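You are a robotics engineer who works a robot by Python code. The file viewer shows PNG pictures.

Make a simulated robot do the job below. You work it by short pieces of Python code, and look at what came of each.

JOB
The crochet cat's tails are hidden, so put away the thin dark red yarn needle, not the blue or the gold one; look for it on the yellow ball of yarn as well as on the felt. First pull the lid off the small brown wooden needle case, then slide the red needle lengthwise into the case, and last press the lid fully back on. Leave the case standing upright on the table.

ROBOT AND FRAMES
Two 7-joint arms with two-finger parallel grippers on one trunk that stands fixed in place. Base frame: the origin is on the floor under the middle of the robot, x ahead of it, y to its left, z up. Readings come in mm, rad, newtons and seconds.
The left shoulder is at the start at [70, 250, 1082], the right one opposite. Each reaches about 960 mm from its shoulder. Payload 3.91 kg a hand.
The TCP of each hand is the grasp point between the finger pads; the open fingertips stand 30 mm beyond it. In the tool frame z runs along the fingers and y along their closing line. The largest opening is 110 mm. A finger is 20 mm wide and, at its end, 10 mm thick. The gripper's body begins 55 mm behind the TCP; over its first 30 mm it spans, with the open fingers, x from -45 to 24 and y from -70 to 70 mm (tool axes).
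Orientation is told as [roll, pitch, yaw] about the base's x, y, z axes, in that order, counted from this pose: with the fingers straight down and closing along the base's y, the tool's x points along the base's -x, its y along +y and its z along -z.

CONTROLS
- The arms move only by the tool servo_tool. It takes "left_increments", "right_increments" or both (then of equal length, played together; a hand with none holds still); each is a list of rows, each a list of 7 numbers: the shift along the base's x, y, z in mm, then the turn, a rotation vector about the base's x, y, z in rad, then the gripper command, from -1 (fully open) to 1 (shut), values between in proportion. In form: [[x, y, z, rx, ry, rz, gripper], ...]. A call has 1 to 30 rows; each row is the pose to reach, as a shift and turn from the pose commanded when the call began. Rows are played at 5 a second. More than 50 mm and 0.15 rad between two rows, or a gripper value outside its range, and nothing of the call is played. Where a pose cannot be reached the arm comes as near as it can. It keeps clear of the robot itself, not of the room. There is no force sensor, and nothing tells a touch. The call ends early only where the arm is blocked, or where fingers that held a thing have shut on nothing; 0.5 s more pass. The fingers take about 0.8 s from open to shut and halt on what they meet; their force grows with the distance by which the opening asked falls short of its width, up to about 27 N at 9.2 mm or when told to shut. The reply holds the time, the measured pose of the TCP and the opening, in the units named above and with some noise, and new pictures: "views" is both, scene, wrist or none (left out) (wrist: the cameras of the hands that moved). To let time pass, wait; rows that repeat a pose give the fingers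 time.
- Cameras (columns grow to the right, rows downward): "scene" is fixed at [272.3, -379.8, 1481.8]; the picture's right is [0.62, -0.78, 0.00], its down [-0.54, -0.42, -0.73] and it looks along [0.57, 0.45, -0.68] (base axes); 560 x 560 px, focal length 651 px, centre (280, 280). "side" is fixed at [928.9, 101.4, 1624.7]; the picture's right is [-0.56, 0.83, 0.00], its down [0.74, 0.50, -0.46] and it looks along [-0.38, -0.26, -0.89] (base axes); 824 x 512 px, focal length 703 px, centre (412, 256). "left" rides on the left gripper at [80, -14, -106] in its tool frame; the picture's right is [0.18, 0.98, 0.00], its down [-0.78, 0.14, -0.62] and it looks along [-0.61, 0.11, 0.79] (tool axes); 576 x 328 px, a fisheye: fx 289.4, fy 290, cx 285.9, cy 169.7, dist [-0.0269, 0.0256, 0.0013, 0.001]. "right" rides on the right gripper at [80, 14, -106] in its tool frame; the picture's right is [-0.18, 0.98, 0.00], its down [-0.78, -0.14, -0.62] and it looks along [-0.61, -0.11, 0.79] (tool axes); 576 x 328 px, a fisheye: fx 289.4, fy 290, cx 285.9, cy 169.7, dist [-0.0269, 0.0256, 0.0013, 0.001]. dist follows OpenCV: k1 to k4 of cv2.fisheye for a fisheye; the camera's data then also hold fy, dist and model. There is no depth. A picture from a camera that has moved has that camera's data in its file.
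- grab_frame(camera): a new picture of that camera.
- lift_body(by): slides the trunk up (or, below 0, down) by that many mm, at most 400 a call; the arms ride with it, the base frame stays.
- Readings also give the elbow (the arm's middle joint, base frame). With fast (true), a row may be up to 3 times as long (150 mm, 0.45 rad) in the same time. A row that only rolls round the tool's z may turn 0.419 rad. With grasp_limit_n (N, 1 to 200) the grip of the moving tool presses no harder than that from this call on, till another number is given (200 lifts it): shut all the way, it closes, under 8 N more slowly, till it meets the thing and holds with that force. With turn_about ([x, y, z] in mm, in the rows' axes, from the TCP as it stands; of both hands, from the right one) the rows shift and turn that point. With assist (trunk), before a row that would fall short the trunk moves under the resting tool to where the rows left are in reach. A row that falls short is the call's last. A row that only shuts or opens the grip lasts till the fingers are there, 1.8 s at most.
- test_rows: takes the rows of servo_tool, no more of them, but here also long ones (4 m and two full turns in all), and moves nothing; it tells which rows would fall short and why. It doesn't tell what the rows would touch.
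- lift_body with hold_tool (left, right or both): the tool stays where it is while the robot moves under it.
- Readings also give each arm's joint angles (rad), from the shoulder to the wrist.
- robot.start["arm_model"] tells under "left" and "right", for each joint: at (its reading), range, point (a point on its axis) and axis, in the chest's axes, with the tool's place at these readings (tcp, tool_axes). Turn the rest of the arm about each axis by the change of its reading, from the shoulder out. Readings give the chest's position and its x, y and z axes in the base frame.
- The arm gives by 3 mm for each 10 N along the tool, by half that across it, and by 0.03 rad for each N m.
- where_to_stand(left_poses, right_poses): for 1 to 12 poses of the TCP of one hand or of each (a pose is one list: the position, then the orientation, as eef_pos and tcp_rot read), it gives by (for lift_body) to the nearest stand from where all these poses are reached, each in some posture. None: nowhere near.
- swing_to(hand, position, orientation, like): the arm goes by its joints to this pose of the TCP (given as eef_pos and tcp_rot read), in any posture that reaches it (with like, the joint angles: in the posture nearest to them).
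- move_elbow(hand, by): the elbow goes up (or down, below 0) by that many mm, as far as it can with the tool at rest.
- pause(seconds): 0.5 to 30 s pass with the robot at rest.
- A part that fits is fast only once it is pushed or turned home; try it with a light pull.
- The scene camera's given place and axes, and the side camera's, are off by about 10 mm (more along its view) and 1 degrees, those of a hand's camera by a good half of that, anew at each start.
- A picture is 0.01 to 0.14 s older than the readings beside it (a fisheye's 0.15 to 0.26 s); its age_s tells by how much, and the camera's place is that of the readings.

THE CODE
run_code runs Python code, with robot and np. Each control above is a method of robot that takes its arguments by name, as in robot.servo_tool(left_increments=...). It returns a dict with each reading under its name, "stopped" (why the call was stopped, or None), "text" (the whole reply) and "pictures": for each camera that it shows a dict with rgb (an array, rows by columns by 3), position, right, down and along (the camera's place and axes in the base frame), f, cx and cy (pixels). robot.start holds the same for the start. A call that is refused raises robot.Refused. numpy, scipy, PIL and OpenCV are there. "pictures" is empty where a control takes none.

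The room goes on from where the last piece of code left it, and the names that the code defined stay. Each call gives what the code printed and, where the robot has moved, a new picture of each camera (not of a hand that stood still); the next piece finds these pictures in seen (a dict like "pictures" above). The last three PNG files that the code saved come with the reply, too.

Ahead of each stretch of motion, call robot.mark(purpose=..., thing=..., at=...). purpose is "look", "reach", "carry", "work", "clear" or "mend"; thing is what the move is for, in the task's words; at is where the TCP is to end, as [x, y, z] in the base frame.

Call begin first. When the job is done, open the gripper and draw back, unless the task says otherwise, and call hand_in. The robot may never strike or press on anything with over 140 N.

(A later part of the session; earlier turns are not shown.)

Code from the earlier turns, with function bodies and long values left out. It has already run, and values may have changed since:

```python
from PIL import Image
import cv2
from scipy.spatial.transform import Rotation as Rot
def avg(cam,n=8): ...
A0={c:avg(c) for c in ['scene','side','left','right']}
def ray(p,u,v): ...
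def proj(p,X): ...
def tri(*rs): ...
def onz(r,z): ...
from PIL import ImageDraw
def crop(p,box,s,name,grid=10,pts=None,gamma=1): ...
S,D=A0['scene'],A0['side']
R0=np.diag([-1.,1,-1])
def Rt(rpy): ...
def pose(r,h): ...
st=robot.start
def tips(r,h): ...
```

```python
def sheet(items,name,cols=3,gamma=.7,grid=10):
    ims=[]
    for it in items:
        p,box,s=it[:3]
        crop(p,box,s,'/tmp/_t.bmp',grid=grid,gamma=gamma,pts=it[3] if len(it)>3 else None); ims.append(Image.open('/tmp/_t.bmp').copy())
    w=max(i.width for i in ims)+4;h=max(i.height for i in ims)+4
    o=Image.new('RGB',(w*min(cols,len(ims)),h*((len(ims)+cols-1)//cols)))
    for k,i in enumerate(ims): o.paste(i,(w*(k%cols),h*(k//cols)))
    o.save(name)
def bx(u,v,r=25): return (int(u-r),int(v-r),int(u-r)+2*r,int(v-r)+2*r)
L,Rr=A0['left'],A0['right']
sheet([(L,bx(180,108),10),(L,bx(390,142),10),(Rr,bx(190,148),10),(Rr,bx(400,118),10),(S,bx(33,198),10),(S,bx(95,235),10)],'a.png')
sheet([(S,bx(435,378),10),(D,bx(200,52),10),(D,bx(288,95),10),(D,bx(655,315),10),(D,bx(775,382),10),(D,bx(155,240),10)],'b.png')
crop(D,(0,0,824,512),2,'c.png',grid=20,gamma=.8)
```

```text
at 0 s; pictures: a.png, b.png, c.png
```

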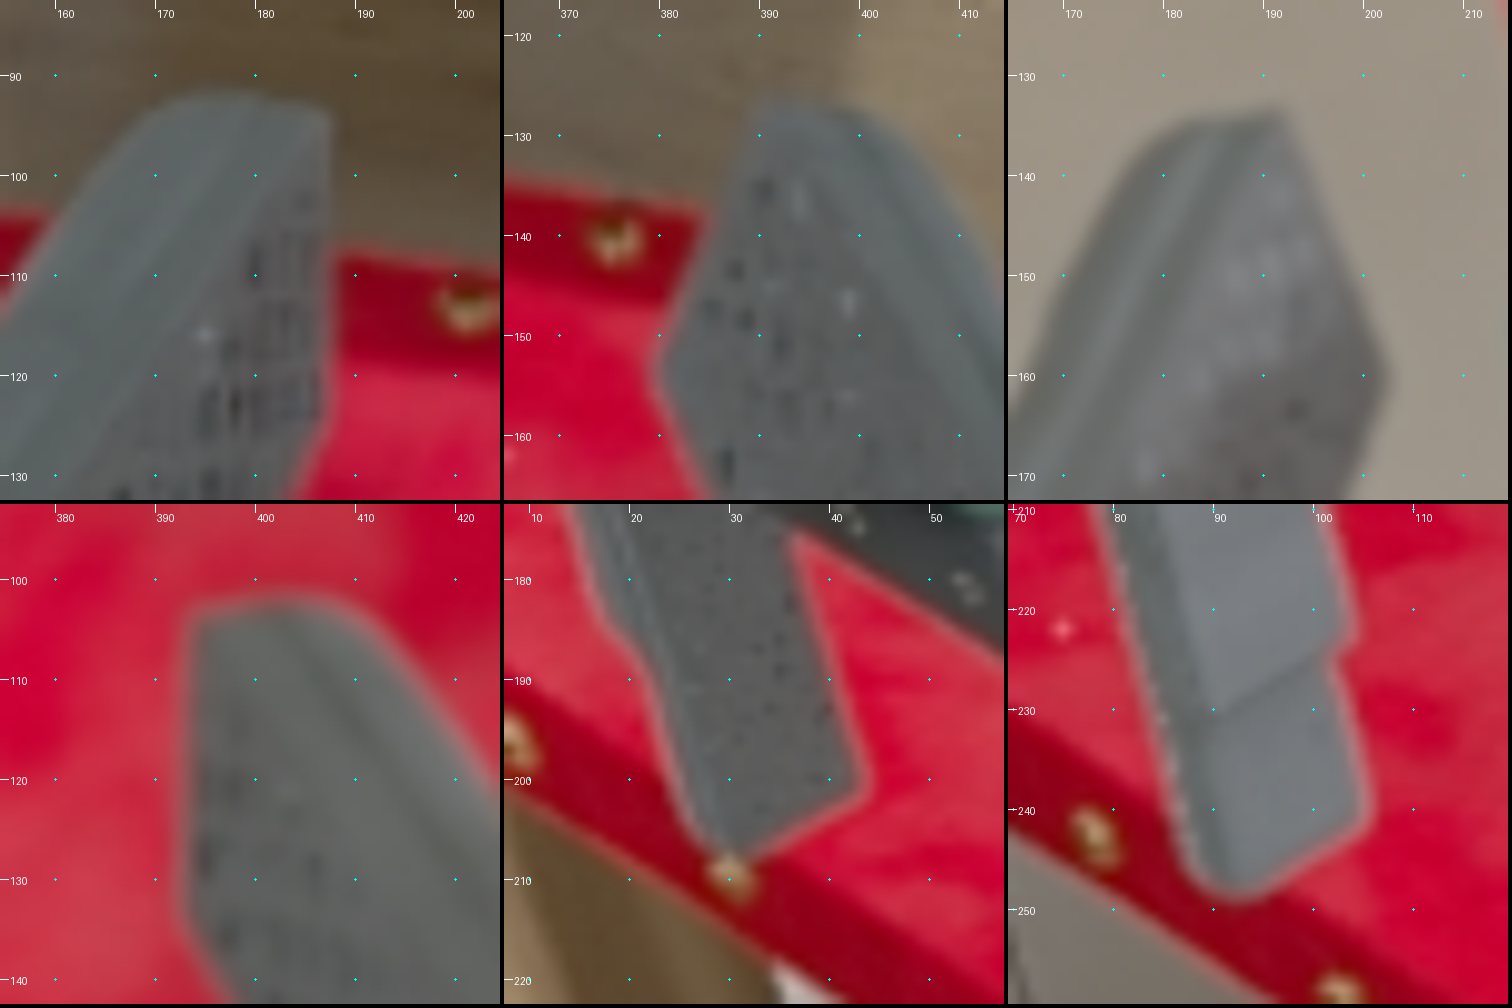

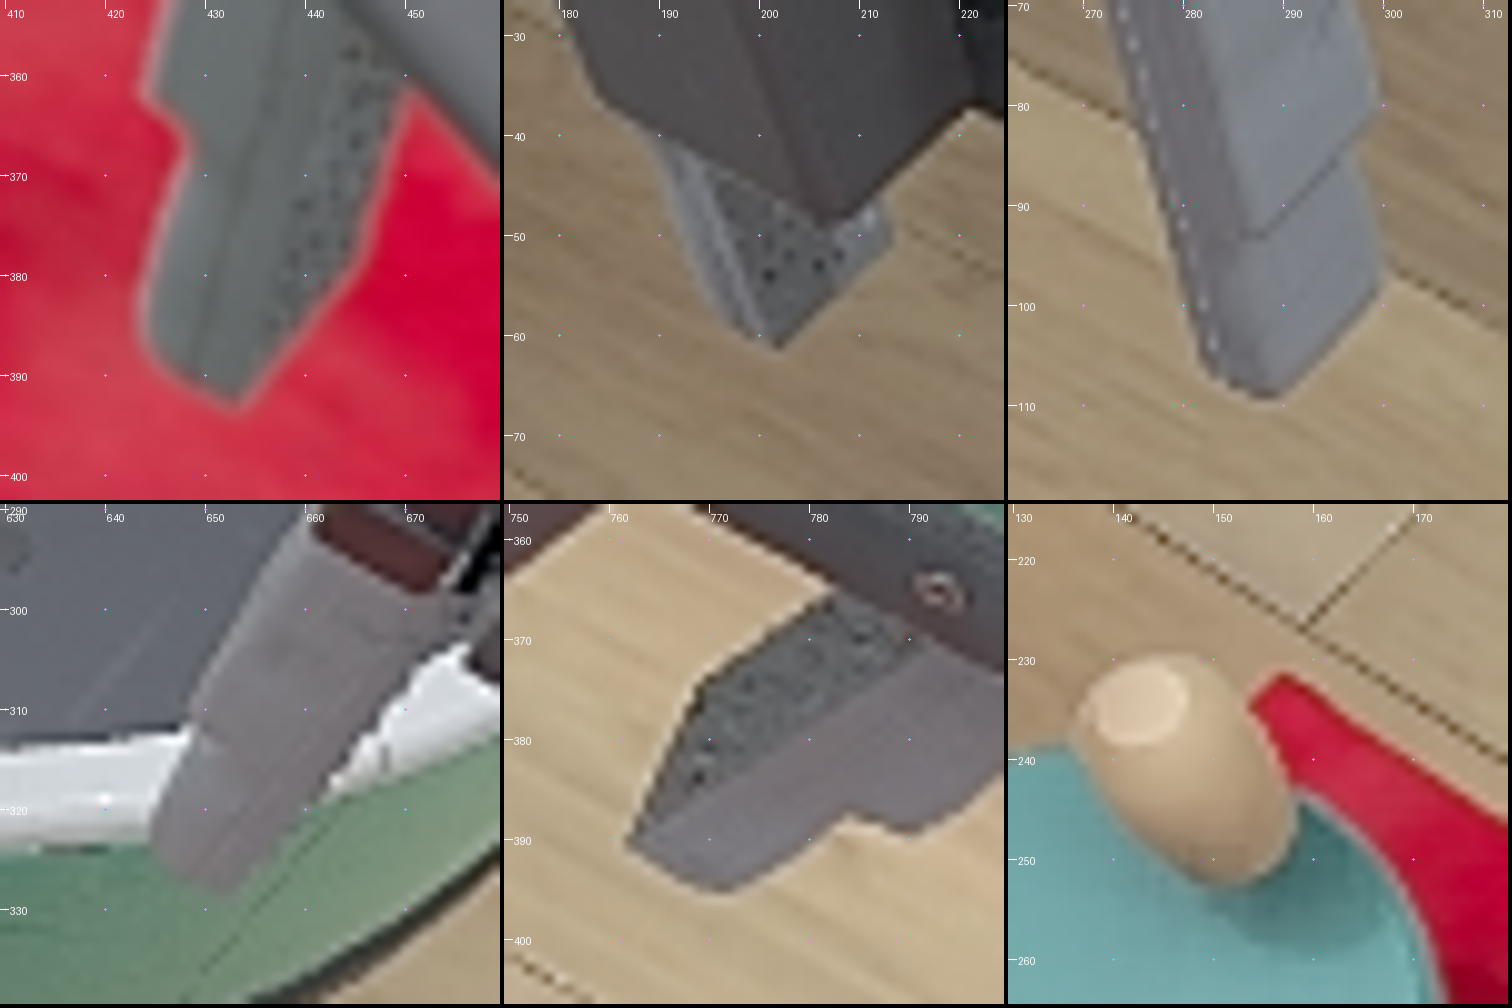

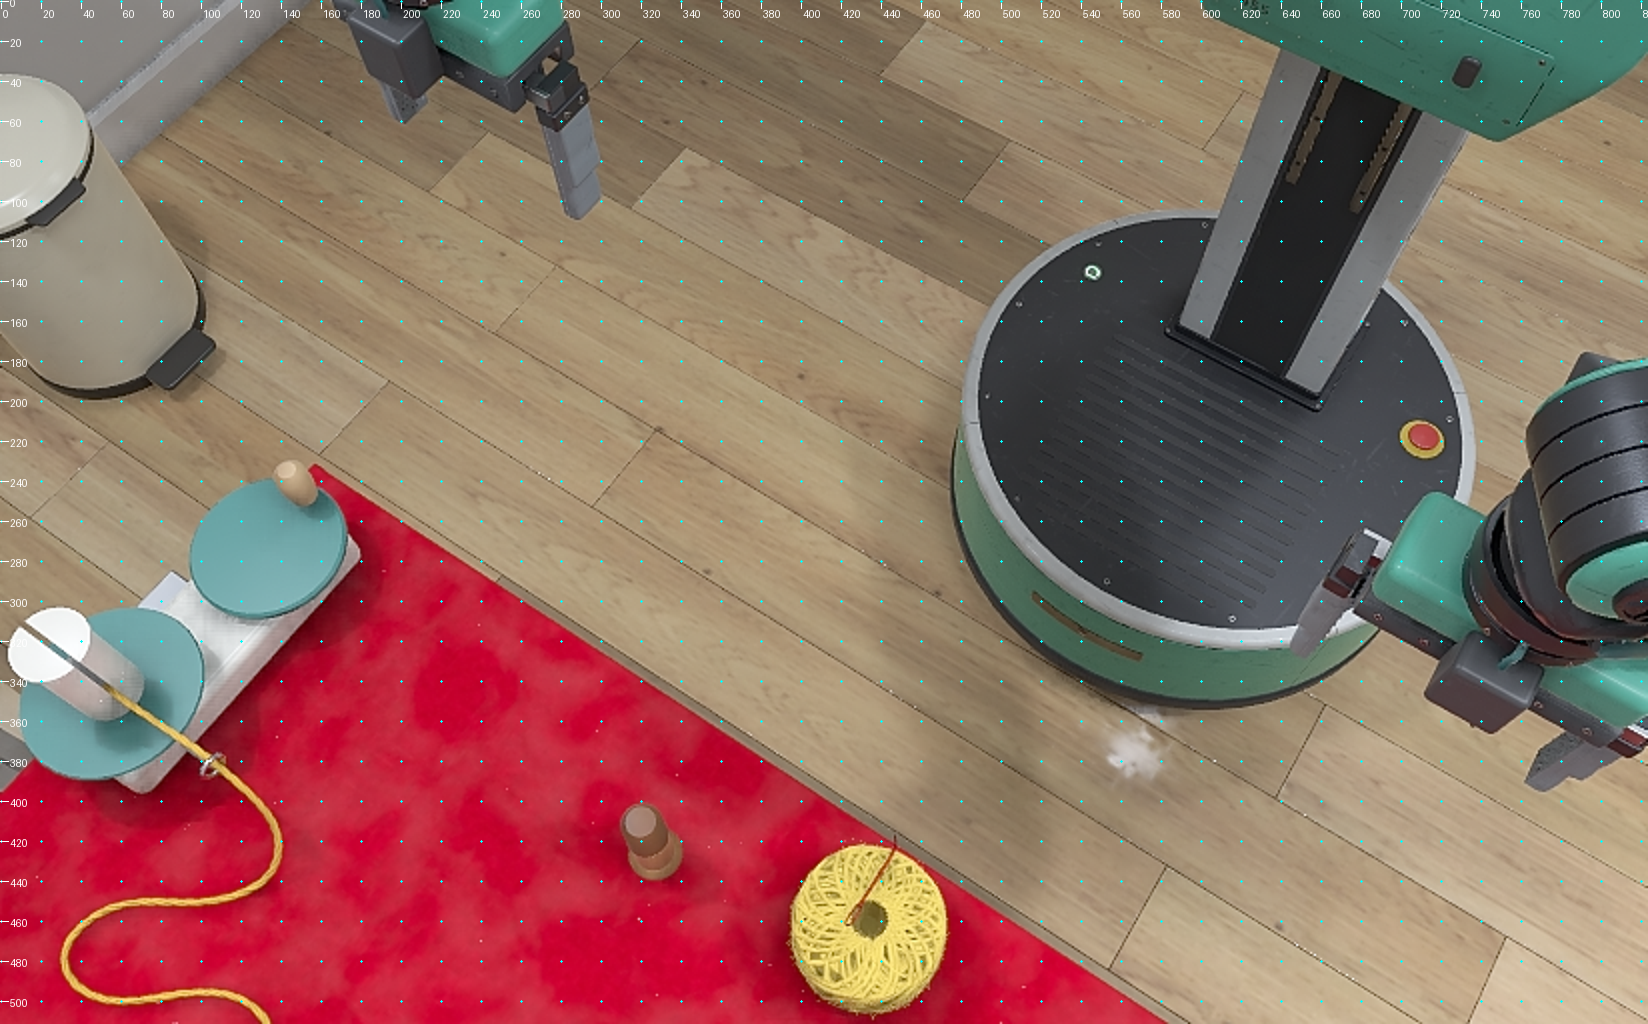

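```python
from scipy.optimize import least_squares
def f3(l,s=3): return [(x/s-.5,y/s-.5) for x,y in l]
stS=f3([(25,591),(93,630),(164,683),(236,730),(309,779),(395,835),(483,894),(571,950),(671,1018),(772,1085),(891,1165),(1002,1238),(1129,1323),(1274,1419),(1420,1516),(1569,1613)])
stL=f3([(1474,495),(1408,483),(1323,461),(1128,423),(1002,399),(871,379),(738,361),(605,342),(364,317),(269,309),(185,302),(105,297),(40,293)])
stR=f3([(691,317),(812,296),(922,279),(1043,264),(1160,250),(1269,242),(1359,236),(1452,233),(1528,230),(1598,230),(1656,229),(1711,230)])
for p,l in[(S,stS),(L,stL),(Rr,stR)]: print([tuple(onz(ray(p,*q),750)[:2].round().astype(int).tolist()) for q in l])
print('floor')
flL=f3([(634,146),(643,48),(1082,122),(1103,27),(375,222),(371,146)])
flD=f3([(1110,968),(1166,867),(1276,797),(1326,706),(1506,937),(591,507),(657,429),(500,577),(319,455),(388,381)],2)
flS=f3([(185,1484),(320,1372),(398,1047),(1016,1498),(1108,1388),(1349,1546)])
flR=f3([(1089,114),(1081,26),(626,92),(1127,204)])
for p,l in[(S,flS),(L,flL),(Rr,flR),(D,flD)]: print([tuple(onz(ray(p,*q),0)[:2].round().astype(int).tolist()) for q in l])
from scipy import ndimage as ndi
def specks(p,th=14):
    a=p['rgbf']; g=a[...,1]; med=ndi.median_filter(g,7); mr=ndi.median_filter(a[...,0],7)
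    red=ndi.binary_erosion((mr>2.2*med),iterations=4)
    d=g-med; mx=(d==ndi.maximum_filter(d,5))&(d>th)&red
    out=[]
    for v,u in zip(*np.nonzero(mx)):
        w=np.clip(d[v-1:v+2,u-1:u+2],0,None); 
        out.append((u+(w.sum(0)@[-1,0,1])/w.sum(),v+(w.sum(1)@[-1,0,1])/w.sum(),d[v,u]))
    return out
for p in(S,D,L): 
    print([(np.round(q,1).tolist(),onz(ray(p,*q[:2]),760)[:2].round().tolist()) for q in specks(p)])
```

```text
[(747, 659), (749, 590), (743, 513), (741, 443), (739, 376), (738, 303), (735, 231), (735, 165), (732, 93), (730, 26), (727, -49), (726, -113), (724, -182), (722, -254), (720, -321), (719, -384)]
[(710, 647), (713, 583), (711, 510), (712, 379), (711, 309), (712, 241), (713, 175), (713, 108), (713, -30), (713, -95), (713, -160), (713, -231), (713, -297)]
[(713, -451), (714, -381), (715, -320), (716, -252), (716, -184), (717, -116), (717, -54), (718, 18), (718, 84), (719, 153), (719, 217), (720, 285)]
floor
[(574, 548), (712, 541), (1005, 765), (988, 5), (1120, 1), (1119, -228)]
[(819, -48), (683, -48), (682, 528), (548, 522), (962, -449), (843, -449)]
[(812, -50), (684, -48), (665, -674), (953, -3)]
[(534, 217), (399, 216), (254, 284), (117, 285), (254, 569), (404, -622), (263, -622), (548, -655), (546, -969), (408, -972)]
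[([204.9, 68.1, 30.8], [1369.0, 727.0]), ([153.0, 70.1, 21.2], [1281.0, 821.0]), ([348.1, 149.1, 15.4], [1277.0, 236.0]), ([235.0, 161.1, 157.6], [1097.0, 390.0]), ([396.0, 160.9, 53.8], [1300.0, 135.0]), ([228.0, 164.0, 147.8], [1081.0, 393.0]), ([276.7, 172.8, 21.5], [1117.0, 297.0]), ([230.0, 176.1, 38.8], [1051.0, 362.0]), ([105.0, 177.9, 43.1], [895.0, 549.0]), ([267.9, 179.3, 27.8], [1089.0, 297.0]), ([271.3, 180.2, 16.2], [1090.0, 289.0]), ([268.0, 185.2, 14.2], [1073.0, 284.0]), ([7.9, 195.1, 102.5], [743.0, 648.0]), ([210.3, 199.9, 170.9], [969.0, 338.0]), ([152.0, 203.1, 36.9], [894.0, 417.0]), ([405.0, 213.8, 15.9], [1158.0, 31.0]), ([403.0, 218.0, 29.9], [1145.0, 27.0]), ([292.0, 221.1, 73.9], [1013.0, 179.0]), ([74.9, 221.9, 52.2], [769.0, 484.0]), ([418.0, 223.1, 17.2], [1149.0, -1.0]), ([398.0, 224.1, 74.6], [1124.0, 25.0]), ([417.2, 223.9, 17.2], [1146.0, -1.0]), ([54.2, 225.9, 77.1], [739.0, 503.0]), ([192.0, 227.1, 37.8], [889.0, 308.0]), ([287.0, 227.1, 98.1], [994.0, 176.0]), ([406.8, 229.2, 17.0], [1121.0, 5.0]), ([294.2, 231.8, 16.6], [991.0, 157.0]), ([394.0, 231.8, 58.2], [1100.0, 19.0]), ([282.7, 236.9, 16.6], [967.0, 165.0]), ([302.5, 236.6, 17.2], [990.0, 138.0]), ([78.1, 242.0, 89.4], [736.0, 434.0]), ([304.9, 242.2, 16.4], [980.0, 126.0]), ([299.9, 246.8, 22.4], [965.0, 125.0]), ([336.9, 247.4, 25.4], [1003.0, 74.0]), ([330.0, 256.1, 30.2], [977.0, 70.0]), ([102.9, 258.1, 93.0], [735.0, 367.0]), ([131.8, 277.0, 74.2], [733.0, 294.0]), ([285.0, 278.0, 39.2], [887.0, 96.0]), ([412.0, 279.1, 56.2], [1013.0, -67.0]), ([217.0, 284.0, 53.0], [807.0, 174.0]), ([160.1, 296.0, 74.0], [731.0, 226.0]), ([190.0, 315.1, 94.6], [730.0, 159.0]), ([234.0, 318.0, 54.4], [767.0, 102.0]), ([349.0, 321.1, 30.8], [871.0, -40.0]), ([343.0, 334.1, 28.6], [844.0, -47.0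]), ([223.1, 338.0, 93.4], [727.0, 88.0]), ([257.0, 360.0, 94.5], [726.0, 21.0]), ([258.8, 363.7, 54.8], [722.0, 15.0]), ([295.2, 386.1, 62.9], [722.0, -50.0]), ([298.0, 389.9, 53.5], [720.0, -57.0]), ([333.9, 411.0, 74.6], [722.0, -116.0]), ([519.0, 416.0, 17.8], [868.0, -313.0]), ([452.0, 426.0, 23.5], [798.0, -251.0]), ([375.9, 439.1, 66.2], [719.0, -183.0]), ([375.3, 442.9, 37.8], [714.0, -186.0]), ([378.0, 442.7, 51.4], [716.0, -188.0]), ([447.0, 460.0, 84.4], [749.0, -270.0]), ([424.8, 471.1, 72.9], [718.0, -255.0]), ([426.8, 474.9, 62.6], [715.0, -260.0])]
[([191.5, 285.0, 49.2], [767.0, -369.0]), ([239.0, 312.0, 76.0], [761.0, -290.0]), ([298.0, 365.0, 90.5], [774.0, -180.0]), ([138.0, 368.0, 97.1], [892.0, -346.0]), ([338.0, 387.0, 91.0], [769.0, -120.0]), ([253.0, 394.0, 53.4], [836.0, -203.0]), ([137.0, 401.0, 83.9], [924.0, -317.0]), ([296.0, 411.0, 65.9], [822.0, -145.0]), ([94.1, 411.8, 51.5], [964.0, -351.0]), ([370.0, 421.0, 37.6], [781.0, -62.0]), ([354.0, 423.0, 65.2], [794.0, -76.0]), ([18.0, 438.0, 87.2], [1039.0, -405.0]), ([104.0, 449.4, 135.5], [990.0, -308.0]), ([362.0, 450.0, 46.9], [815.0, -49.0]), ([324.1, 452.0, 65.5], [843.0, -86.0]), ([319.0, 459.0, 159.2], [853.0, -86.0]), ([240.0, 470.0, 123.2], [916.0, -156.0]), ([384.5, 482.0, 55.8], [830.0, -5.0]), ([511.4, 493.0, 94.5], [757.0, 126.0]), ([92.0, 495.4, 142.6], [1036.0, -281.0]), ([401.0, 495.0, 76.4], [831.0, 20.0]), ([328.0, 497.0, 100.4], [881.0, -50.0]), ([63.0, 499.8, 144.5], [1058.0, -305.0])]
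[([34.0, 99.1, 58.6], [709.0, -221.0]), ([89.0, 103.2, 55.8], [709.0, -87.0]), ([201.0, 114.0, 58.2], [708.0, 110.0]), ([13.1, 114.7, 26.5], [747.0, -300.0]), ([245.1, 120.2, 58.9], [708.0, 175.0]), ([290.0, 126.7, 64.0], [708.0, 241.0]), ([335.0, 133.8, 62.8], [708.0, 309.0]), ([375.1, 141.1, 60.1], [708.0, 374.0]), ([468.9, 161.0, 76.2], [708.0, 574.0]), ([364.7, 162.0, 25.6], [749.0, 371.0]), ([491.0, 165.1, 68.5], [706.0, 636.0]), ([63.0, 176.9, 17.0], [887.0, -205.0]), ([23.9, 183.9, 64.4], [939.0, -361.0]), ([18.1, 195.2, 37.0], [989.0, -413.0]), ([34.0, 196.1, 68.4], [975.0, -342.0]), ([43.8, 197.0, 106.8], [969.0, -303.0]), ([30.0, 197.9, 66.1], [986.0, -364.0]), ([26.0, 199.9, 67.6], [999.0, -387.0]), ([43.1, 200.0, 103.5], [981.0, -312.0]), ([23.0, 201.8, 70.4], [1011.0, -406.0]), ([18.1, 204.0, 86.0], [1027.0, -436.0]), ([35.1, 210.0, 104.2], [1031.0, -369.0]), ([59.0, 214.9, 86.5], [1023.0, -276.0]), ([52.9, 219.9, 97.5], [1053.0, -312.0]), ([46.0, 220.9, 104.0], [1066.0, -345.0]), ([58.9, 231.9, 88.8], [1102.0, -313.0]), ([59.0, 236.1, 101.4], [1123.0, -323.0]), ([65.9, 243.2, 80.9], [1150.0, -310.0])]
at 0 s; pictures: none, as the robot has not moved
```

```python
def camR(p): 
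    M=np.array([p['right'],p['down'],p['along']]).T; U,_,V=np.linalg.svd(M); return U@V
NOM={'scene':(S['position'],camR(S)),'side':(D['position'],camR(D))}
for h in('left','right'):
    p,R,w=pose(st,h); q=st['pictures'][h]
    NOM[h]=(R.T@(q['position']-p),R.T@camR(q)); print(h,NOM[h][0],NOM[h][1].T.round(4))
    q=A0[h]; print(R.T@(q['position']-p),(R.T@camR(q)).T.round(4))
g=[robot.grab_frame(camera='left') for i in range(3)]
print(g[0].keys()); print([x['pictures']['left']['position'] for x in g],[x['pictures']['left']['along'] for x in g])
```

```text
left [  80.12840008  -13.21264671 -107.45322456] [[ 0.1761  0.9844  0.    ]
 [-0.776   0.1388 -0.6153]
 [-0.6057  0.1084  0.7883]]
[  80.12840008  -13.21264671 -107.45322456] [[ 0.1761  0.9844  0.    ]
 [-0.776   0.1388 -0.6153]
 [-0.6057  0.1084  0.7883]]
right [  81.12449758   12.31314961 -105.95032911] [[-1.779e-01  9.840e-01  7.000e-04]
 [-7.765e-01 -1.399e-01 -6.144e-01]
 [-6.045e-01 -1.099e-01  7.890e-01]]
[  81.12449758   12.31314961 -105.95032911] [[-1.779e-01  9.840e-01  7.000e-04]
 [-7.765e-01 -1.399e-01 -6.144e-01]
 [-6.045e-01 -1.099e-01  7.890e-01]]
dict_keys(['stopped', 'text', 'taken', 'pictures'])
[array([ 506.9,  198. , 1125.5]), array([ 506.9,  198. , 1125.5]), array([ 506.9,  198. , 1125.5])] [array([ 0.604 ,  0.1098, -0.7894]), array([ 0.604 ,  0.1098, -0.7894]), array([ 0.604 ,  0.1098, -0.7894])]
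at 0 s; pictures: none, as the robot has not moved
```

```python
FR={0:st}   # frame -> readings
PIC={0:A0}
OBS=[]  # (frame,cam,point name,(u,v),sigma)
def ob(fr,cam,name,uv,s=.5): OBS.append((fr,cam,name,np.array(uv,float),s))
# finger corner names: ('f',hand,sx,sy)
for cam,l in {'left':[('left',1,-1,187.7,93.3),('left',-1,-1,187.5,124.5),('left',1,1,389.7,125.7),('left',-1,1,379,153.7)],
 'right':[('right',1,-1,191.7,132.7),('right',-1,-1,203,160.7),('right',1,1,393.3,102.7),('right',-1,1,392.3,134.3)],
 'scene':[('left',1,1,31,208.5),('left',-1,1,44,201.3),('left',1,-1,87.3,247.5),('right',1,1,433.3,393.3),('right',-1,1,445.3,378.5)],
 'side':[('right',-1,-1,202,61.7),('right',1,-1,213.7,50.3),('right',-1,1,282,106.5),('left',-1,1,761.5,390.5),('left',1,1,769,374.3),('left',-1,-1,652.5,329)]}.items():
    for h,sx,sy,u,v in l: ob(0,cam,('f',h,sx,sy),(u,v),.6)
for k,q in zip((-2,-1,1,2),f3([(365,626),(613,670),(1228,731),(1399,735)])): ob(0,'left',('s','left',1,k),q)
for k,q in zip((-2,-1,1,2),f3([(397,783),(579,782),(1172,721),(1393,677)])): ob(0,'right',('s','right',1,k),q)
for k,q in zip((-2,-1,1,2),[(688.3,308),(712,320.7),(768.7,351.7),(792.7,365.3)]): ob(0,'side',('s','left',-1,k),q)
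for k,q in zip((1,2),[(229.5,36.5),(246.3,46)]): ob(0,'side',('s','right',-1,k),q)
for k,q in zip(range(6,-10,-1),stS): ob(0,'scene','st%d'%k,q)
for k,q in zip([6,5,4,2,1,0,-1,-2,-4,-5,-6,-7,-8],stL): ob(0,'left','st%d'%k,q)
for k,q in zip(range(-10,2),stR):
    if k>-10: ob(0,'right','st%d'%k,q)
for n,a,b in [('eye',(295,299),(423,462.5)),('bend',(272.5,319),(447,424)),('hole',(285,301),(434.5,459)),('top',(379.7,329.3),(320,410))]:
    ob(0,'scene',n,a,.6);ob(0,'side',n,b,.6)
ob(0,'right','hole',f3([(1500,376)])[0],1); ob(0,'left','top',f3([(218,532)])[0],1)
ob(0,'right','knob',f3([(710,467)])[0],.7); ob(0,'side','knob',(142.5,234.3))
ob(0,'right','corner',f3([(638,339)])[0],1); ob(0,'side','corner',(157,231),.7)
ob(0,'left','fl0',flL[0],.8);ob(0,'right','fl0',flR[0],1);ob(0,'left','fl1',flL[1],1);ob(0,'right','fl1',flR[1],1)
CAMS=['scene','side','left','right']
SOL={}
def camof(V,fr,cam):
    p=dict(PIC[fr][cam]) if cam in PIC.get(fr,{}) else dict(A0[cam])
    t,Rm=NOM[cam]; t=t+V[cam][:3]; Rm=Rm@Rot.from_rotvec(V[cam][3:]/1000).as_matrix()
    if cam in('left','right'):
        pp,RR,w=poseof(V,fr,cam); t=pp+RR@t; Rm=RR@Rm
    p['position']=t;p['right'],p['down'],p['along']=Rm.T
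    return p
def poseof(V,fr,h):
    p,R,w=pose(FR[fr],h); e=V.get(('e',fr,h),np.zeros(6))
    return p+e[:3]+V[('bias',h)],Rot.from_rotvec(e[3:]/1000).as_matrix()@R,w
def ptof(V,fr,n,PS=None):
    if isinstance(n,tuple):
        p,R,w=PS[(fr,n[1])] if PS else poseof(V,fr,n[1]); g=V['geo']
        if n[0]=='f': return p+R@np.array([n[2]*g[0],n[3]*(w/2+g[1]),g[2]])
        if n[0]=='s': return p+R@np.array([n[2]*g[3],np.sign(n[3])*g[3+abs(n[3])],g[6]])
    return V[n]
EXTRA=[]; EXV={}
def solve(verbose=True):
    V={c:np.zeros(6) for c in CAMS}; V['geo']=np.array([10,0,30,22,28,55,-62.])
    for h in('left','right'): V[('bias',h)]=np.zeros(3)
    for fr in FR:
        for h in('left','right'): V[('e',fr,h)]=np.zeros(6)
    V.update({k:np.array(v,float) for k,v in EXV.items()})
    V.update({k:v for k,v in SOL.items() if k in V})
    for n in {o[2] for o in OBS if not isinstance(o[2],tuple)}:
        V[n]=SOL[n] if n in SOL else tri(*[ray(camof(V,o[0],o[1]),*o[3]) for o in OBS if o[2]==n])[0]
    keys=list(V); sz=np.cumsum([0]+[len(V[k]) for k in keys])
    un=lambda x:{k:x[sz[i]:sz[i+1]] for i,k in enumerate(keys)}
    def res(x):
        V=un(x); C={(f,c):camof(V,f,c) for f in FR for c in CAMS}; PS={(f,h):poseof(V,f,h) for f in FR for h in('left','right')}
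        r=[(proj(C[(f,c)],ptof(V,f,n,PS))-uv)/s for f,c,n,uv,s in OBS]
        for c in CAMS: r.append(V[c]/(np.array([9,9,9,12,12,12]) if c in('scene','side') else np.array([4,4,4,7,7,7])))
        r.append((V['geo']-[10,0,30,22,28,55,-62])/[.3,.3,.3,3,5,5,5])
        for k in V:
            if k[0]=='e' and isinstance(k,tuple): r.append(V[k]/[.4,.4,.4,2,2,2])
            if k[0]=='bias': r.append(V[k]/.5)
            if isinstance(k,str) and k.startswith('fl'): r.append(V[k][2:]/1)
        zs=np.array([V[k][2] for k in V if isinstance(k,str) and k.startswith('st')]); r.append((zs-zs.mean())/.3)
        for f in EXTRA: r.append(f(V,C))
        return np.concatenate(r)
    o=least_squares(res,np.concatenate([V[k] for k in keys]),loss='soft_l1',f_scale=2,max_nfev=30)
    SOL.update(un(o.x)); sd=un(np.sqrt(np.diag(np.linalg.pinv(o.jac.T@o.jac))))
    if verbose:
        print('cost',o.cost,len(o.fun),len(o.x))
        for k in sorted(keys,key=str): print(k,SOL[k].round(1),sd[k].round(1))
        for i,q in enumerate(OBS):
            if np.abs(o.fun[2*i:2*i+2]).max()>2: print('res',q[:3],(o.fun[2*i:2*i+2]*q[4]).round(1))
    return sd
sd=solve()
for c in('scene','side','left'):
    p=camof(SOL,0,c); print(c,[(np.round(q[:2]).tolist(),onz(ray(p,*q[:2]),SOL['corner'][2])[:2].round().tolist()) for q in specks(p) if 740<onz(ray(p,*q[:2]),760)[0]<950])
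```

```text
cost 9369.310286294536 249 121
('bias', 'left') [-0.3 -3.6  0.1] [0.5 2.8 0.5]
('bias', 'right') [-0.8 -0.1 -1.4] [0.7 0.5 1. ]
('e', 0, 'left') [-0.2 -1.1  0.1 -3.1 -5.5 -1.2] [0.4 0.9 0.4 2.4 3.2 1.8]
('e', 0, 'right') [-0.5 -0.1 -0.7  7.9 -1.6  0.4] [0.5 0.4 0.6 3.3 2.1 1.8]
bend [748.2  18.9 822.5] [1.3 2.1 2.4]
corner [ 728.1 -487.   744.6] [1.9 3.7 5.5]
eye [799.5  20.2 822.7] [1.5 2.1 2.6]
fl0 [ 8.311e+02 -4.980e+01  4.000e-01] [6.3 8.5 1. ]
fl1 [ 6.988e+02 -4.790e+01  3.000e-01] [6.2 8.7 1. ]
geo [  9.9   1.   30.3  25.   25.1  45.7 -64.9] [0.1 0.4 0.3 0.6 0.2 0.3 0.8]
hole [788.5  29.  821.1] [1.5 2.2 2.5]
knob [ 763.5 -436.3  840.6] [1.6 2.  3. ]
left [ -5.   -1.9   1.8 -12.2  -4.2   1.9] [0.8 0.2 1.  4.2 2.3 1.5]
right [  1.3  -3.4   1.3 -18.8  15.   -1.7] [0.8 0.2 1.  4.2 2.4 1.7]
scene [ -2.  -16.9 -34.7  33.2 -22.4 -28.1] [3.2 2.8 5.3 7.1 3.  3.1]
side [ 3.6 -4.5  8.7 -0.5  0.1  7.5] [3.2 3.  3.5 4.  3.4 1.8]
st-1 [724.9 166.3 750.7] [1.7 2.9 3. ]
st-2 [725.7  97.4 747.4] [1.7 2.6 2.8]
st-3 [711.6  13.2 772.4] [ 5.9  6.8 10. ]
st-4 [726.2 -43.2 745.8] [1.7 2.  2.7]
st-5 [ 725.1 -107.7  747.9] [1.8 1.8 2.8]
st-6 [ 725.2 -175.5  746.5] [1.9 1.6 3. ]
st-7 [ 724.3 -246.5  748.3] [1.9 1.4 3.1]
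st-8 [ 723.2 -312.8  749.8] [2.  1.5 3.3]
st-9 [ 710.4 -374.4  772. ] [3.7 1.6 6.6]
st0 [724.5 232.8 750. ] [1.8 3.2 3.2]
st1 [722.6 299.8 753.6] [1.9 3.7 3.6]
st2 [719.7 368.2 758.1] [2.5 4.6 4.8]
st3 [ 244.5 -444.5 1486.6] [247.2 457.3 376.8]
st4 [714.4 492.  766.4] [ 5.  10.1  9.3]
st5 [700.5 531.6 793.8] [ 5.6 11.9 10.2]
st6 [690.3 582.5 812.7] [16.2 38.8 27.3]
top [ 817.6 -109.6  834.2] [1.6 1.6 2.5]
res (0, 'right', ('f', 'right', 1, 1)) [-1.3  0.5]
res (0, 'right', ('f', 'right', -1, 1)) [-1.3 -0.6]
res (0, 'scene', ('f', 'left', 1, 1)) [-0.6 -2. ]
res (0, 'scene', ('f', 'left', -1, 1)) [ 0.2 -1.7]
res (0, 'scene', ('f', 'left', 1, -1)) [-0.6 -4.5]
res (0, 'scene', ('f', 'right', 1, 1)) [ -0.7 -10.4]
res (0, 'scene', ('f', 'right', -1, 1)) [  0.1 -10.2]
res (0, 'side', ('f', 'left', -1, -1)) [-1.4 -0.3]
res (0, 'scene', 'st6') [-1.5 -4. ]
res (0, 'scene', 'st-3') [ 1.4 -0. ]
res (0, 'left', 'st6') [6.1 2.9]
res (0, 'left', 'st4') [1.3 0.5]
res (0, 'right', 'st-8') [1.5 0.2]
res (0, 'right', 'st-6') [1.1 0.6]
res (0, 'right', 'st-3') [ 1.9 -1.2]
res (0, 'right', 'corner') [-2.6 -0.8]
res (0, 'left', 'fl0') [ 2.7 -2.5]
res (0, 'right', 'fl0') [-4.3 -0.2]
res (0, 'left', 'fl1') [ 3.1 -1.6]
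res (0, 'right', 'fl1') [-4.  -1.1]
scene [([105.0, 178.0], [893.0, 586.0]), ([152.0, 203.0], [895.0, 448.0]), ([75.0, 222.0], [763.0, 508.0]), ([192.0, 227.0], [892.0, 336.0]), ([285.0, 278.0], [894.0, 118.0]), ([217.0, 284.0], [810.0, 192.0]), ([234.0, 318.0], [771.0, 117.0]), ([349.0, 321.0], [881.0, -21.0]), ([343.0, 334.0], [853.0, -30.0]), ([519.0, 416.0], [883.0, -297.0]), ([452.0, 426.0], [811.0, -237.0]), ([447.0, 460.0], [761.0, -258.0])]
side [([191.0, 285.0], [764.0, -388.0]), ([239.0, 312.0], [759.0, -307.0]), ([298.0, 365.0], [774.0, -193.0]), ([138.0, 368.0], [893.0, -366.0]), ([338.0, 387.0], [768.0, -132.0]), ([253.0, 394.0], [837.0, -218.0]), ([137.0, 401.0], [926.0, -336.0]), ([296.0, 411.0], [823.0, -158.0]), ([370.0, 421.0], [781.0, -72.0]), ([354.0, 423.0], [795.0, -87.0]), ([362.0, 450.0], [816.0, -59.0]), ([324.0, 452.0], [844.0, -97.0]), ([319.0, 459.0], [855.0, -97.0]), ([240.0, 470.0], [919.0, -170.0]), ([385.0, 482.0], [832.0, -14.0]), ([511.0, 493.0], [758.0, 121.0]), ([401.0, 495.0], [834.0, 11.0]), ([328.0, 497.0], [885.0, -61.0])]
left [([13.0, 115.0], [768.0, -336.0]), ([365.0, 162.0], [772.0, 371.0]), ([63.0, 177.0], [918.0, -239.0])]
at 0 s; pictures: none, as the robot has not moved
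```

```python
OBS[:]=[o for o in OBS if o[2]!='st3']
SOL.clear()
for o in OBS:
    if isinstance(o[2],str) and o[2].startswith('st') and o[1]=='scene': SOL[o[2]]=onz(ray(S,*o[3]),750)
sd=solve()
for c in('scene','side','left'):
    p=camof(SOL,0,c); print(c,[(np.round(q[:2]).tolist(),onz(ray(p,*q[:2]),SOL['corner'][2])[:2].round().tolist()) for q in specks(p) if 740<onz(ray(p,*q[:2]),760)[0]<950])
```

```text
cost 28.519958571242068 246 118
('bias', 'left') [ 0.  -0.1  0. ] [0.5 0.5 0.5]
('bias', 'right') [-0.   0.1 -0.1] [0.5 0.5 0.5]
('e', 0, 'left') [ 0.  -0.1  0.  -0.5  0.  -0.7] [0.4 0.4 0.4 1.5 1.8 1.6]
('e', 0, 'right') [-0.   0.1 -0.  -0.1 -0.2  0.3] [0.4 0.4 0.4 1.5 1.8 1.7]
bend [748.8  20.2 815.7] [1.  0.9 1.7]
corner [ 730.3 -488.9  745.7] [1.5 2.5 4. ]
eye [800.7  21.2 814.4] [1.  0.9 1.8]
fl0 [825.  -46.6  -0. ] [4.5 3.  1. ]
fl1 [692.8 -47.1  -0. ] [4.7 3.2 1. ]
geo [  9.8   0.7  30.   23.5  25.1  45.6 -64.2] [0.1 0.2 0.3 0.4 0.1 0.2 0.6]
hole [789.7  30.1 812.8] [1.  0.9 1.8]
knob [ 765.4 -439.7  838.4] [1.2 1.5 2.2]
left [-7.2 -2.4  2.  -0.8  3.   2. ] [0.5 0.2 0.6 3.1 1.7 1.4]
right [ -0.6  -3.    1.6 -11.2   8.7  -5.3] [0.6 0.2 0.6 3.1 1.8 1.4]
scene [  4.5  -0.8   2.9 -12.6 -12.6 -18.9] [1.9 1.2 1.9 2.9 2.  2.2]
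side [ 3.7  2.2 13.5 -0.9 -5.8  8.5] [2.3 1.9 1.7 3.3 2.6 1.5]
st-1 [729.4 173.7 731.1] [1.3 1.1 1.4]
st-2 [728.8 102.1 731. ] [1.3 1.  1.4]
st-3 [729.1  33.5 731. ] [1.3 1.1 1.4]
st-4 [728.9 -41.6 730.9] [1.3 0.9 1.4]
st-5 [ 728.9 -107.2  731.1] [1.3 0.9 1.4]
st-6 [ 728.8 -177.1  730.9] [1.3 0.9 1.4]
st-7 [ 729.1 -250.2  731. ] [1.4 1.  1.4]
st-8 [ 729.  -319.5  731. ] [1.4 1.  1.4]
st-9 [ 729.6 -384.1  731. ] [1.5 1.1 1.4]
st0 [728.7 241.6 730.9] [1.3 1.2 1.4]
st1 [728.4 312.6 731. ] [1.4 1.3 1.4]
st2 [728.3 386.6 731. ] [1.4 1.6 1.4]
st4 [727.7 523.4 731. ] [1.6 2.1 1.4]
st5 [730.5 600.4 731. ] [1.7 2.4 1.4]
st6 [727.3 668.  731. ] [1.7 2.6 1.4]
top [ 819.7 -110.3  826.4] [1.  0.9 1.7]
scene [([105.0, 178.0], [875.0, 555.0]), ([210.0, 200.0], [956.0, 348.0]), ([152.0, 203.0], [879.0, 425.0]), ([75.0, 222.0], [752.0, 489.0]), ([192.0, 227.0], [877.0, 317.0]), ([283.0, 237.0], [960.0, 175.0]), ([300.0, 247.0], [959.0, 135.0]), ([285.0, 278.0], [882.0, 105.0]), ([217.0, 284.0], [800.0, 181.0]), ([234.0, 318.0], [762.0, 109.0]), ([349.0, 321.0], [871.0, -32.0]), ([343.0, 334.0], [843.0, -40.0]), ([519.0, 416.0], [876.0, -308.0]), ([452.0, 426.0], [804.0, -246.0]), ([447.0, 460.0], [754.0, -267.0])]
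side [([191.0, 285.0], [767.0, -389.0]), ([239.0, 312.0], [762.0, -307.0]), ([298.0, 365.0], [776.0, -192.0]), ([138.0, 368.0], [897.0, -366.0]), ([338.0, 387.0], [771.0, -131.0]), ([253.0, 394.0], [840.0, -217.0]), ([137.0, 401.0], [931.0, -336.0]), ([296.0, 411.0], [826.0, -157.0]), ([370.0, 421.0], [784.0, -70.0]), ([354.0, 423.0], [798.0, -86.0]), ([362.0, 450.0], [819.0, -57.0]), ([324.0, 452.0], [848.0, -95.0]), ([319.0, 459.0], [858.0, -95.0]), ([240.0, 470.0], [923.0, -169.0]), ([385.0, 482.0], [835.0, -12.0]), ([511.0, 493.0], [760.0, 124.0]), ([401.0, 495.0], [837.0, 13.0]), ([328.0, 497.0], [888.0, -59.0])]
left [([13.0, 115.0], [761.0, -316.0]), ([365.0, 162.0], [765.0, 376.0]), ([63.0, 177.0], [905.0, -219.0]), ([24.0, 184.0], [959.0, -378.0])]
at 0 s; pictures: none, as the robot has not moved
```

```python
Sc,Dc,Lc,Rc=[camof(SOL,0,c) for c in CAMS]
def circ(p,c,r,z,n=36): return [proj(p,[c[0]+r*np.cos(a),c[1]+r*np.sin(a),z]) for a in np.linspace(0,2*np.pi,n,endpoint=False)]
c=SOL['top']
prof=[(9.2,826.4),(12.5,822),(12.5,786),(12.5,750),(17.3,743)]
bp=[(9.5,813),(30,813),(44,798),(44,757)]
sheet([(p,b,s,sum([circ(p,c,r,z) for r,z in prof],[])) for p,b,s in[(Sc,bx(376,350,30),10),(Dc,bx(325,420,30),10),(Lc,bx(83,163,30),10)]],'a.png')
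sheet([(p,b,s,sum([circ(p,SOL['hole'],r,z,60) for r,z in bp],[])) for p,b,s in[(Sc,bx(286,316,43),7),(Dc,bx(434,462,50),6),(Rc,bx(491,116,33),9)]],'b.png')
for h in('left','right'):
    m=st['arm_model'][h]; P_=np.array(m['point']); print(h,np.linalg.norm(P_[3]-P_[1]),np.linalg.norm(P_[5]-P_[3]),np.linalg.norm(np.array(m['tcp'])-P_[5]))
```

```text
left 400.5680092069261 370.52862237619377 190.00515782472854
right 400.5185388967657 370.5077866928035 190.00444731637205
at 0 s; pictures: a.png, b.png
```

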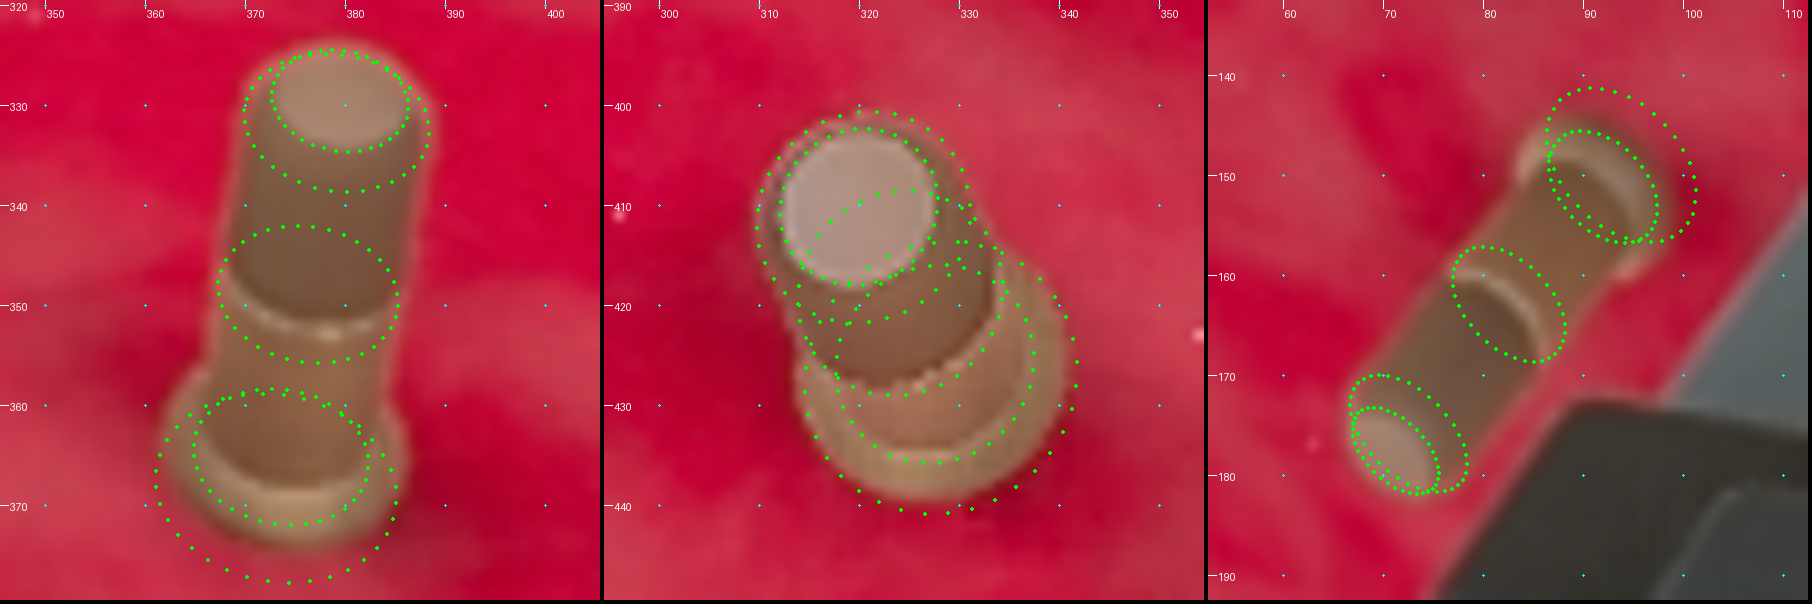

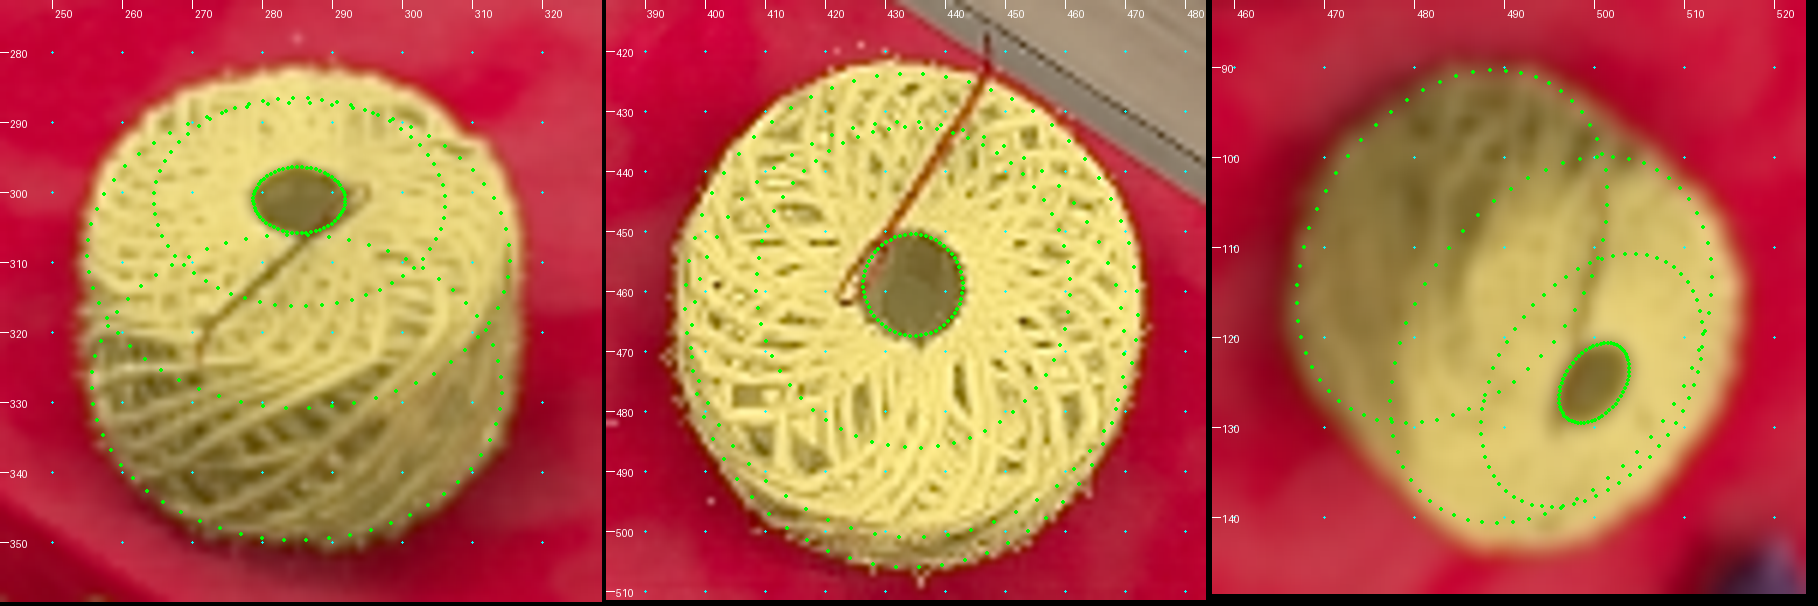

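```python
from scipy.interpolate import CubicSpline, PchipInterpolator
from scipy.spatial.transform import Slerp
def ori(yaw,tilt): return Rot.from_euler('z',yaw,degrees=True).as_matrix()@Rot.from_euler('y',-tilt,degrees=True).as_matrix()@R0
CMD={h:[pose(st,h)[0],R0.copy(),110.] for h in('left','right')}
def gw(w): return float(np.clip(1-w/55.,-1,1))
def path(h,wps,n,ease=True,start=None):
    # wps: list of (pos,R,width); smooth curve through them, n rows
    p0,Rb,w0=CMD[h]; s0=start or CMD[h]
    Ps=np.array([s0[0]]+[w[0] for w in wps],float); Rs=Rot.from_matrix([s0[1]]+[w[1] for w in wps]); Ws=[s0[2]]+[w[2] for w in wps]
    d=np.maximum(np.linalg.norm(np.diff(Ps,axis=0),axis=1),(Rs[1:]*Rs[:-1].inv()).magnitude()*300)+1e-6
    s=np.r_[0,np.cumsum(d)]/d.sum(); s[-1]=1
    t=np.arange(1,n+1)/n
    if ease: t=.35*t+.65*(3*t**2-2*t**3)
    t=np.clip(t,0,1)
    pp=PchipInterpolator(s,Ps)(t); rr=Slerp(s,Rs)(t); ww=np.interp(t,s,Ws)
    return [[*(pp[i]-p0),*(rr[i]*Rot.from_matrix(Rb).inv()).as_rotvec(),gw(ww[i])] for i in range(n)]
def tl(r): return None if r is None else np.array(r,float).tolist()
def show(r):
    print('t',r['time'],'stopped',r['stopped'])
    for h in('left','right'):
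        if h+'_eef_pos' in r:
            p,R,w=pose(r,h); print(h,p,'err',(p-CMD[h][0]).round(1),'rot err',(Rot.from_matrix(R@CMD[h][1].T).as_rotvec()*1000).round(0),'w',w,'q',r.get(h+'_joint angles'),'elbow',r.get(h+'_elbow'))
    print('chest',r.get('chest position'))
def go(left=None,right=None,**kw):
    global last
    a={}
    if left is not None:a['left_increments']=tl(left)
    if right is not None:a['right_increments']=tl(right)
    r=robot.servo_tool(**a,**kw); last=r
    for h,rows in(('left',left),('right',right)):
        if rows is not None:
            e=np.array(rows[-1]); CMD[h]=[CMD[h][0]+e[:3],Rot.from_rotvec(e[3:6]).as_matrix()@CMD[h][1],(1-e[6])*55]
    show(r)
    if r['stopped']: print(r['text'])
    return r
C=np.array([819.7,-110.3,0])
RL=ori(0,70); RR=ori(75,25)
gL=C+[0,0,774]-16*RL[:,2]; gR=C+[0,0,810]-18*RR[:,2]
print(gL,gR,RL[:,2],RR[:,2])
L1=(np.array([675,10,915.]),ori(0,35),85); L2=(gL-70*RL[:,2]+[0,0,8],RL,55)
R1=(np.array([735,-225,975.]),ori(45,15),80); R2=(gR-50*RR[:,2],RR,50)
t=robot.test_rows(left_increments=tl(path('left',[L1,L2,(gL,RL,55)],24)),right_increments=tl(path('right',[R1,R2,(gR,RR,50)],24)))
print(t['text'])
t=robot.test_rows(left_increments=tl(path('left',[L1,L2,(gL,RL,55),L2,(np.array([770,20,900]),ori(0,0),20),(np.array([785,21,843]),ori(0,0),20),(np.array([780,20,900]),ori(0,0),20),(np.array([791,-110,880]),ori(0,90),20),(np.array([791,-110,820]),ori(0,90),20)],30,ease=False)))
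print(t['text'])
```

```text
[ 804.66491807 -110.3         779.47232229] [ 817.73113021 -117.64792209  826.31354017] [ 0.93969262  0.         -0.34202014] [ 0.10938165  0.40821789 -0.90630779]
right hand would fall short: row 11, 12, 13, 14, 15, 16, 17, 18, 19, 20, 21, 22, 23, 24 (row 11: joint 7 at its end (1 is at the shoulder); short by 20.0 mm and 0.087 rad; another posture of the arm reaches the last pose; with assist the robot looks for a place from which the rows are in reach)
every row is in reach
at 0 s; pictures: scene, side
```

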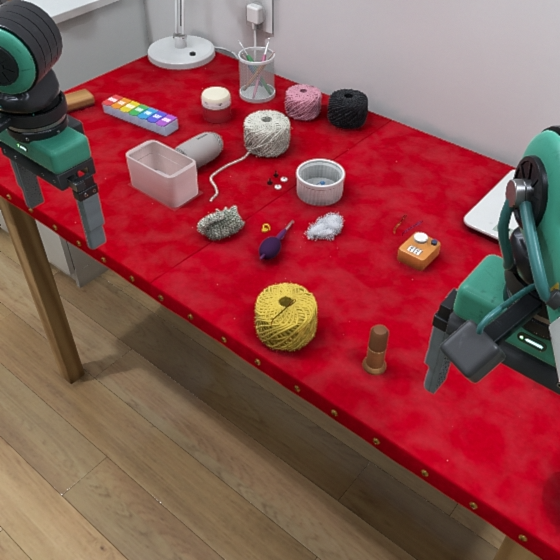

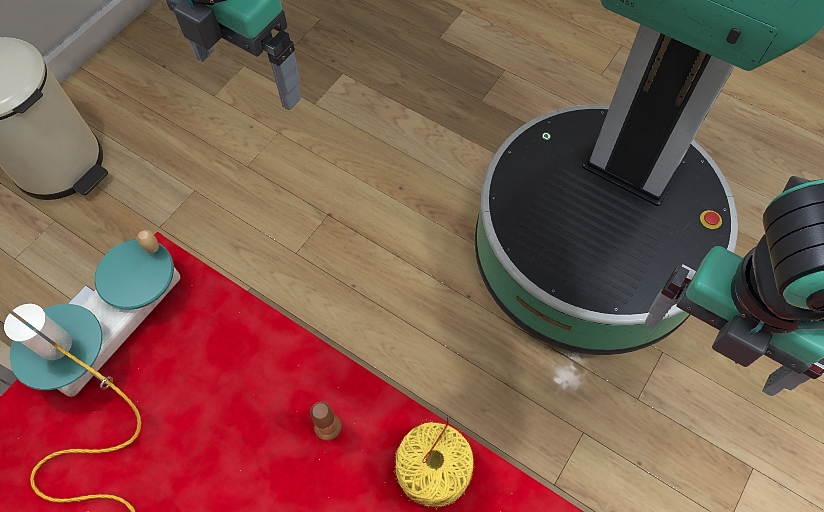

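```python
def tray(fr,cam,h,uv):
    o,d=ray(camof(SOL,fr,cam),*uv); p,R,w=poseof(SOL,fr,h); return R.T@(o-p),R.T@d
for a,b in[((727,331),(174,8)),((764,352),(199,21)),((711.5,347),(183.5,37)),((745,367),(207,49))]:
    print(tri(tray(0,'side','left',a),tray(0,'side','right',b)))
for uv in[(441,346),(468,320),(505,356),(476,382),(462,368)]:
    o,d=tray(0,'scene','right',uv); print(uv,[(o+d*(z-o[2])/d[2]).round() for z in(-100,-130)])
RL=ori(0,72)
for yaw,tilt in[(0,10),(10,12),(15,15),(-40,15)]:
    RR=ori(yaw,tilt)
    gL=C+[0,0,774]-16*RL[:,2]; gR=C+[0,0,810]-18*RR[:,2]
    L1=(np.array([675,10,915.]),ori(0,35),85); L2=(gL-70*RL[:,2]+[0,0,8],RL,55)
    R1=(np.array([735,-225,975.]),ori(yaw*.6,tilt*.6),80); R2=(gR-50*RR[:,2],RR,50)
    t=robot.test_rows(left_increments=tl(path('left',[L1,L2,(gL,RL,55)],24)),right_increments=tl(path('right',[R1,R2,(gR,RR,50)],24)))
    print(yaw,tilt,t['text'],'right cam in left tool frame',(RL.T@(gR+RR@[80,10,-105]-gL)).round())
```

```text
(array([-41.59190511, -15.52157935, -92.28447119]), [np.float64(0.2689515297009559), np.float64(0.2689515297009479)])
(array([-42.29611279,  15.12313974, -93.44472807]), [np.float64(0.1576248672572576), np.float64(0.15762486725733085)])
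(array([-43.7552074 , -15.0469741 , -59.32404306]), [np.float64(0.7093598232470056), np.float64(0.7093598232469754)])
(array([-44.41765714,  14.60512607, -60.43349161]), [np.float64(0.1446155270692644), np.float64(0.1446155270693186)])
(441, 346) [array([  75.,   38., -100.]), array([ 101.,   29., -130.])]
(468, 320) [array([  45.,   35., -100.]), array([  74.,   27., -130.])]
(505, 356) [array([  57.,    5., -100.]), array([  85.,   -1., -130.])]
(476, 382) [array([  86.,    9., -100.]), array([ 111.,    3., -130.])]
(462, 368) [array([  82.,   20., -100.]), array([ 107.,   13., -130.])]
0 10 every row is in reach right cam in left tool frame [-105.   10. -124.]
10 12 every row is in reach right cam in left tool frame [-101.   -8. -126.]
15 15 every row is in reach right cam in left tool frame [ -94.  -19. -128.]
-40 15 every row is in reach right cam in left tool frame [-104.   78.  -99.]
at 0 s; pictures: scene, side
```

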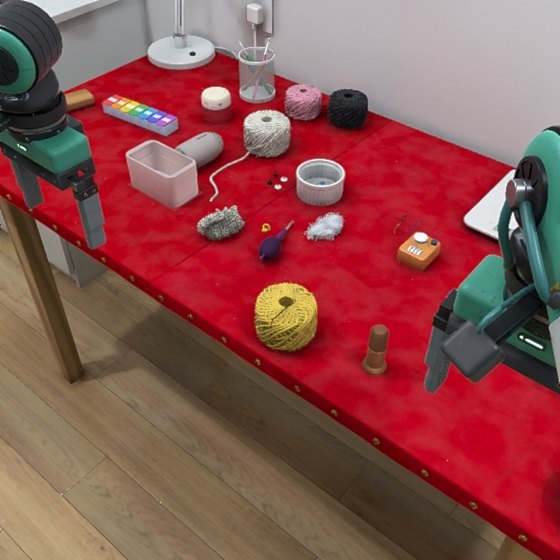

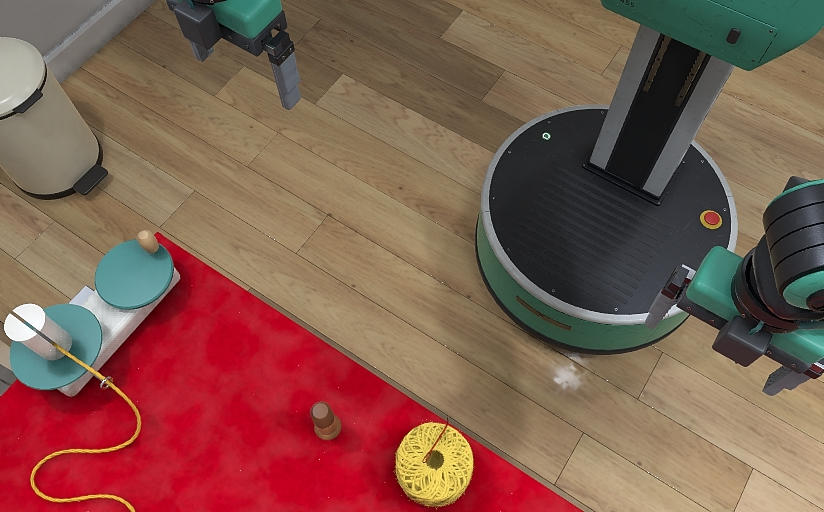

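```python
RL=ori(0,72); RR=ori(0,12)
gL=C+[0,0,774]-16*RL[:,2]; gR=C+[0,0,810]-18*RR[:,2]
L1=(np.array([700,-25,880.]),ori(0,48),70); R1=(np.array([765,-175,935.]),ori(0,9),70)
robot.mark(purpose='reach',thing='small brown wooden needle case',at=gL.round().tolist())
r=go(path('left',[L1],10),path('right',[R1],10))
def snap(r,n=6):
    k=max(FR)+1; FR[k]=r; PIC[k]={c:avg(c,n) for c in CAMS}
    for h in('left','right'):
        p,R,w=pose(r,h); q=PIC[k][h]; print(h,'cam in tool',(R.T@(q['position']-p)).round(2))
    return k
k=snap(r); print(k)
```

```text
t 3.5 stopped None
left [699.5 -24.4 881.2] err [-0.5  0.6  1.2] rot err [ 2. -0.  0.] w 69.1 q [1.398, 0.26, -1.538, 1.62, 0.571, -1.412, 1.429] elbow [454.8, 333.3, 1013.1]
right [ 762.1 -174.2  935.9] err [-2.9  0.8  0.9] rot err [ 1.  3. -4.] w 69.1 q [1.618, 0.447, -1.525, 1.175, -1.663, 1.527, -2.412] elbow [439.2, -405.8, 1103.0]
chest [5.3, -0.8, 1082.3]
left cam in tool [  81.06  -14.75 -106.26]
right cam in tool [  79.3    13.63 -107.52]
1
at 4 s; pictures: scene, right, left, side
```

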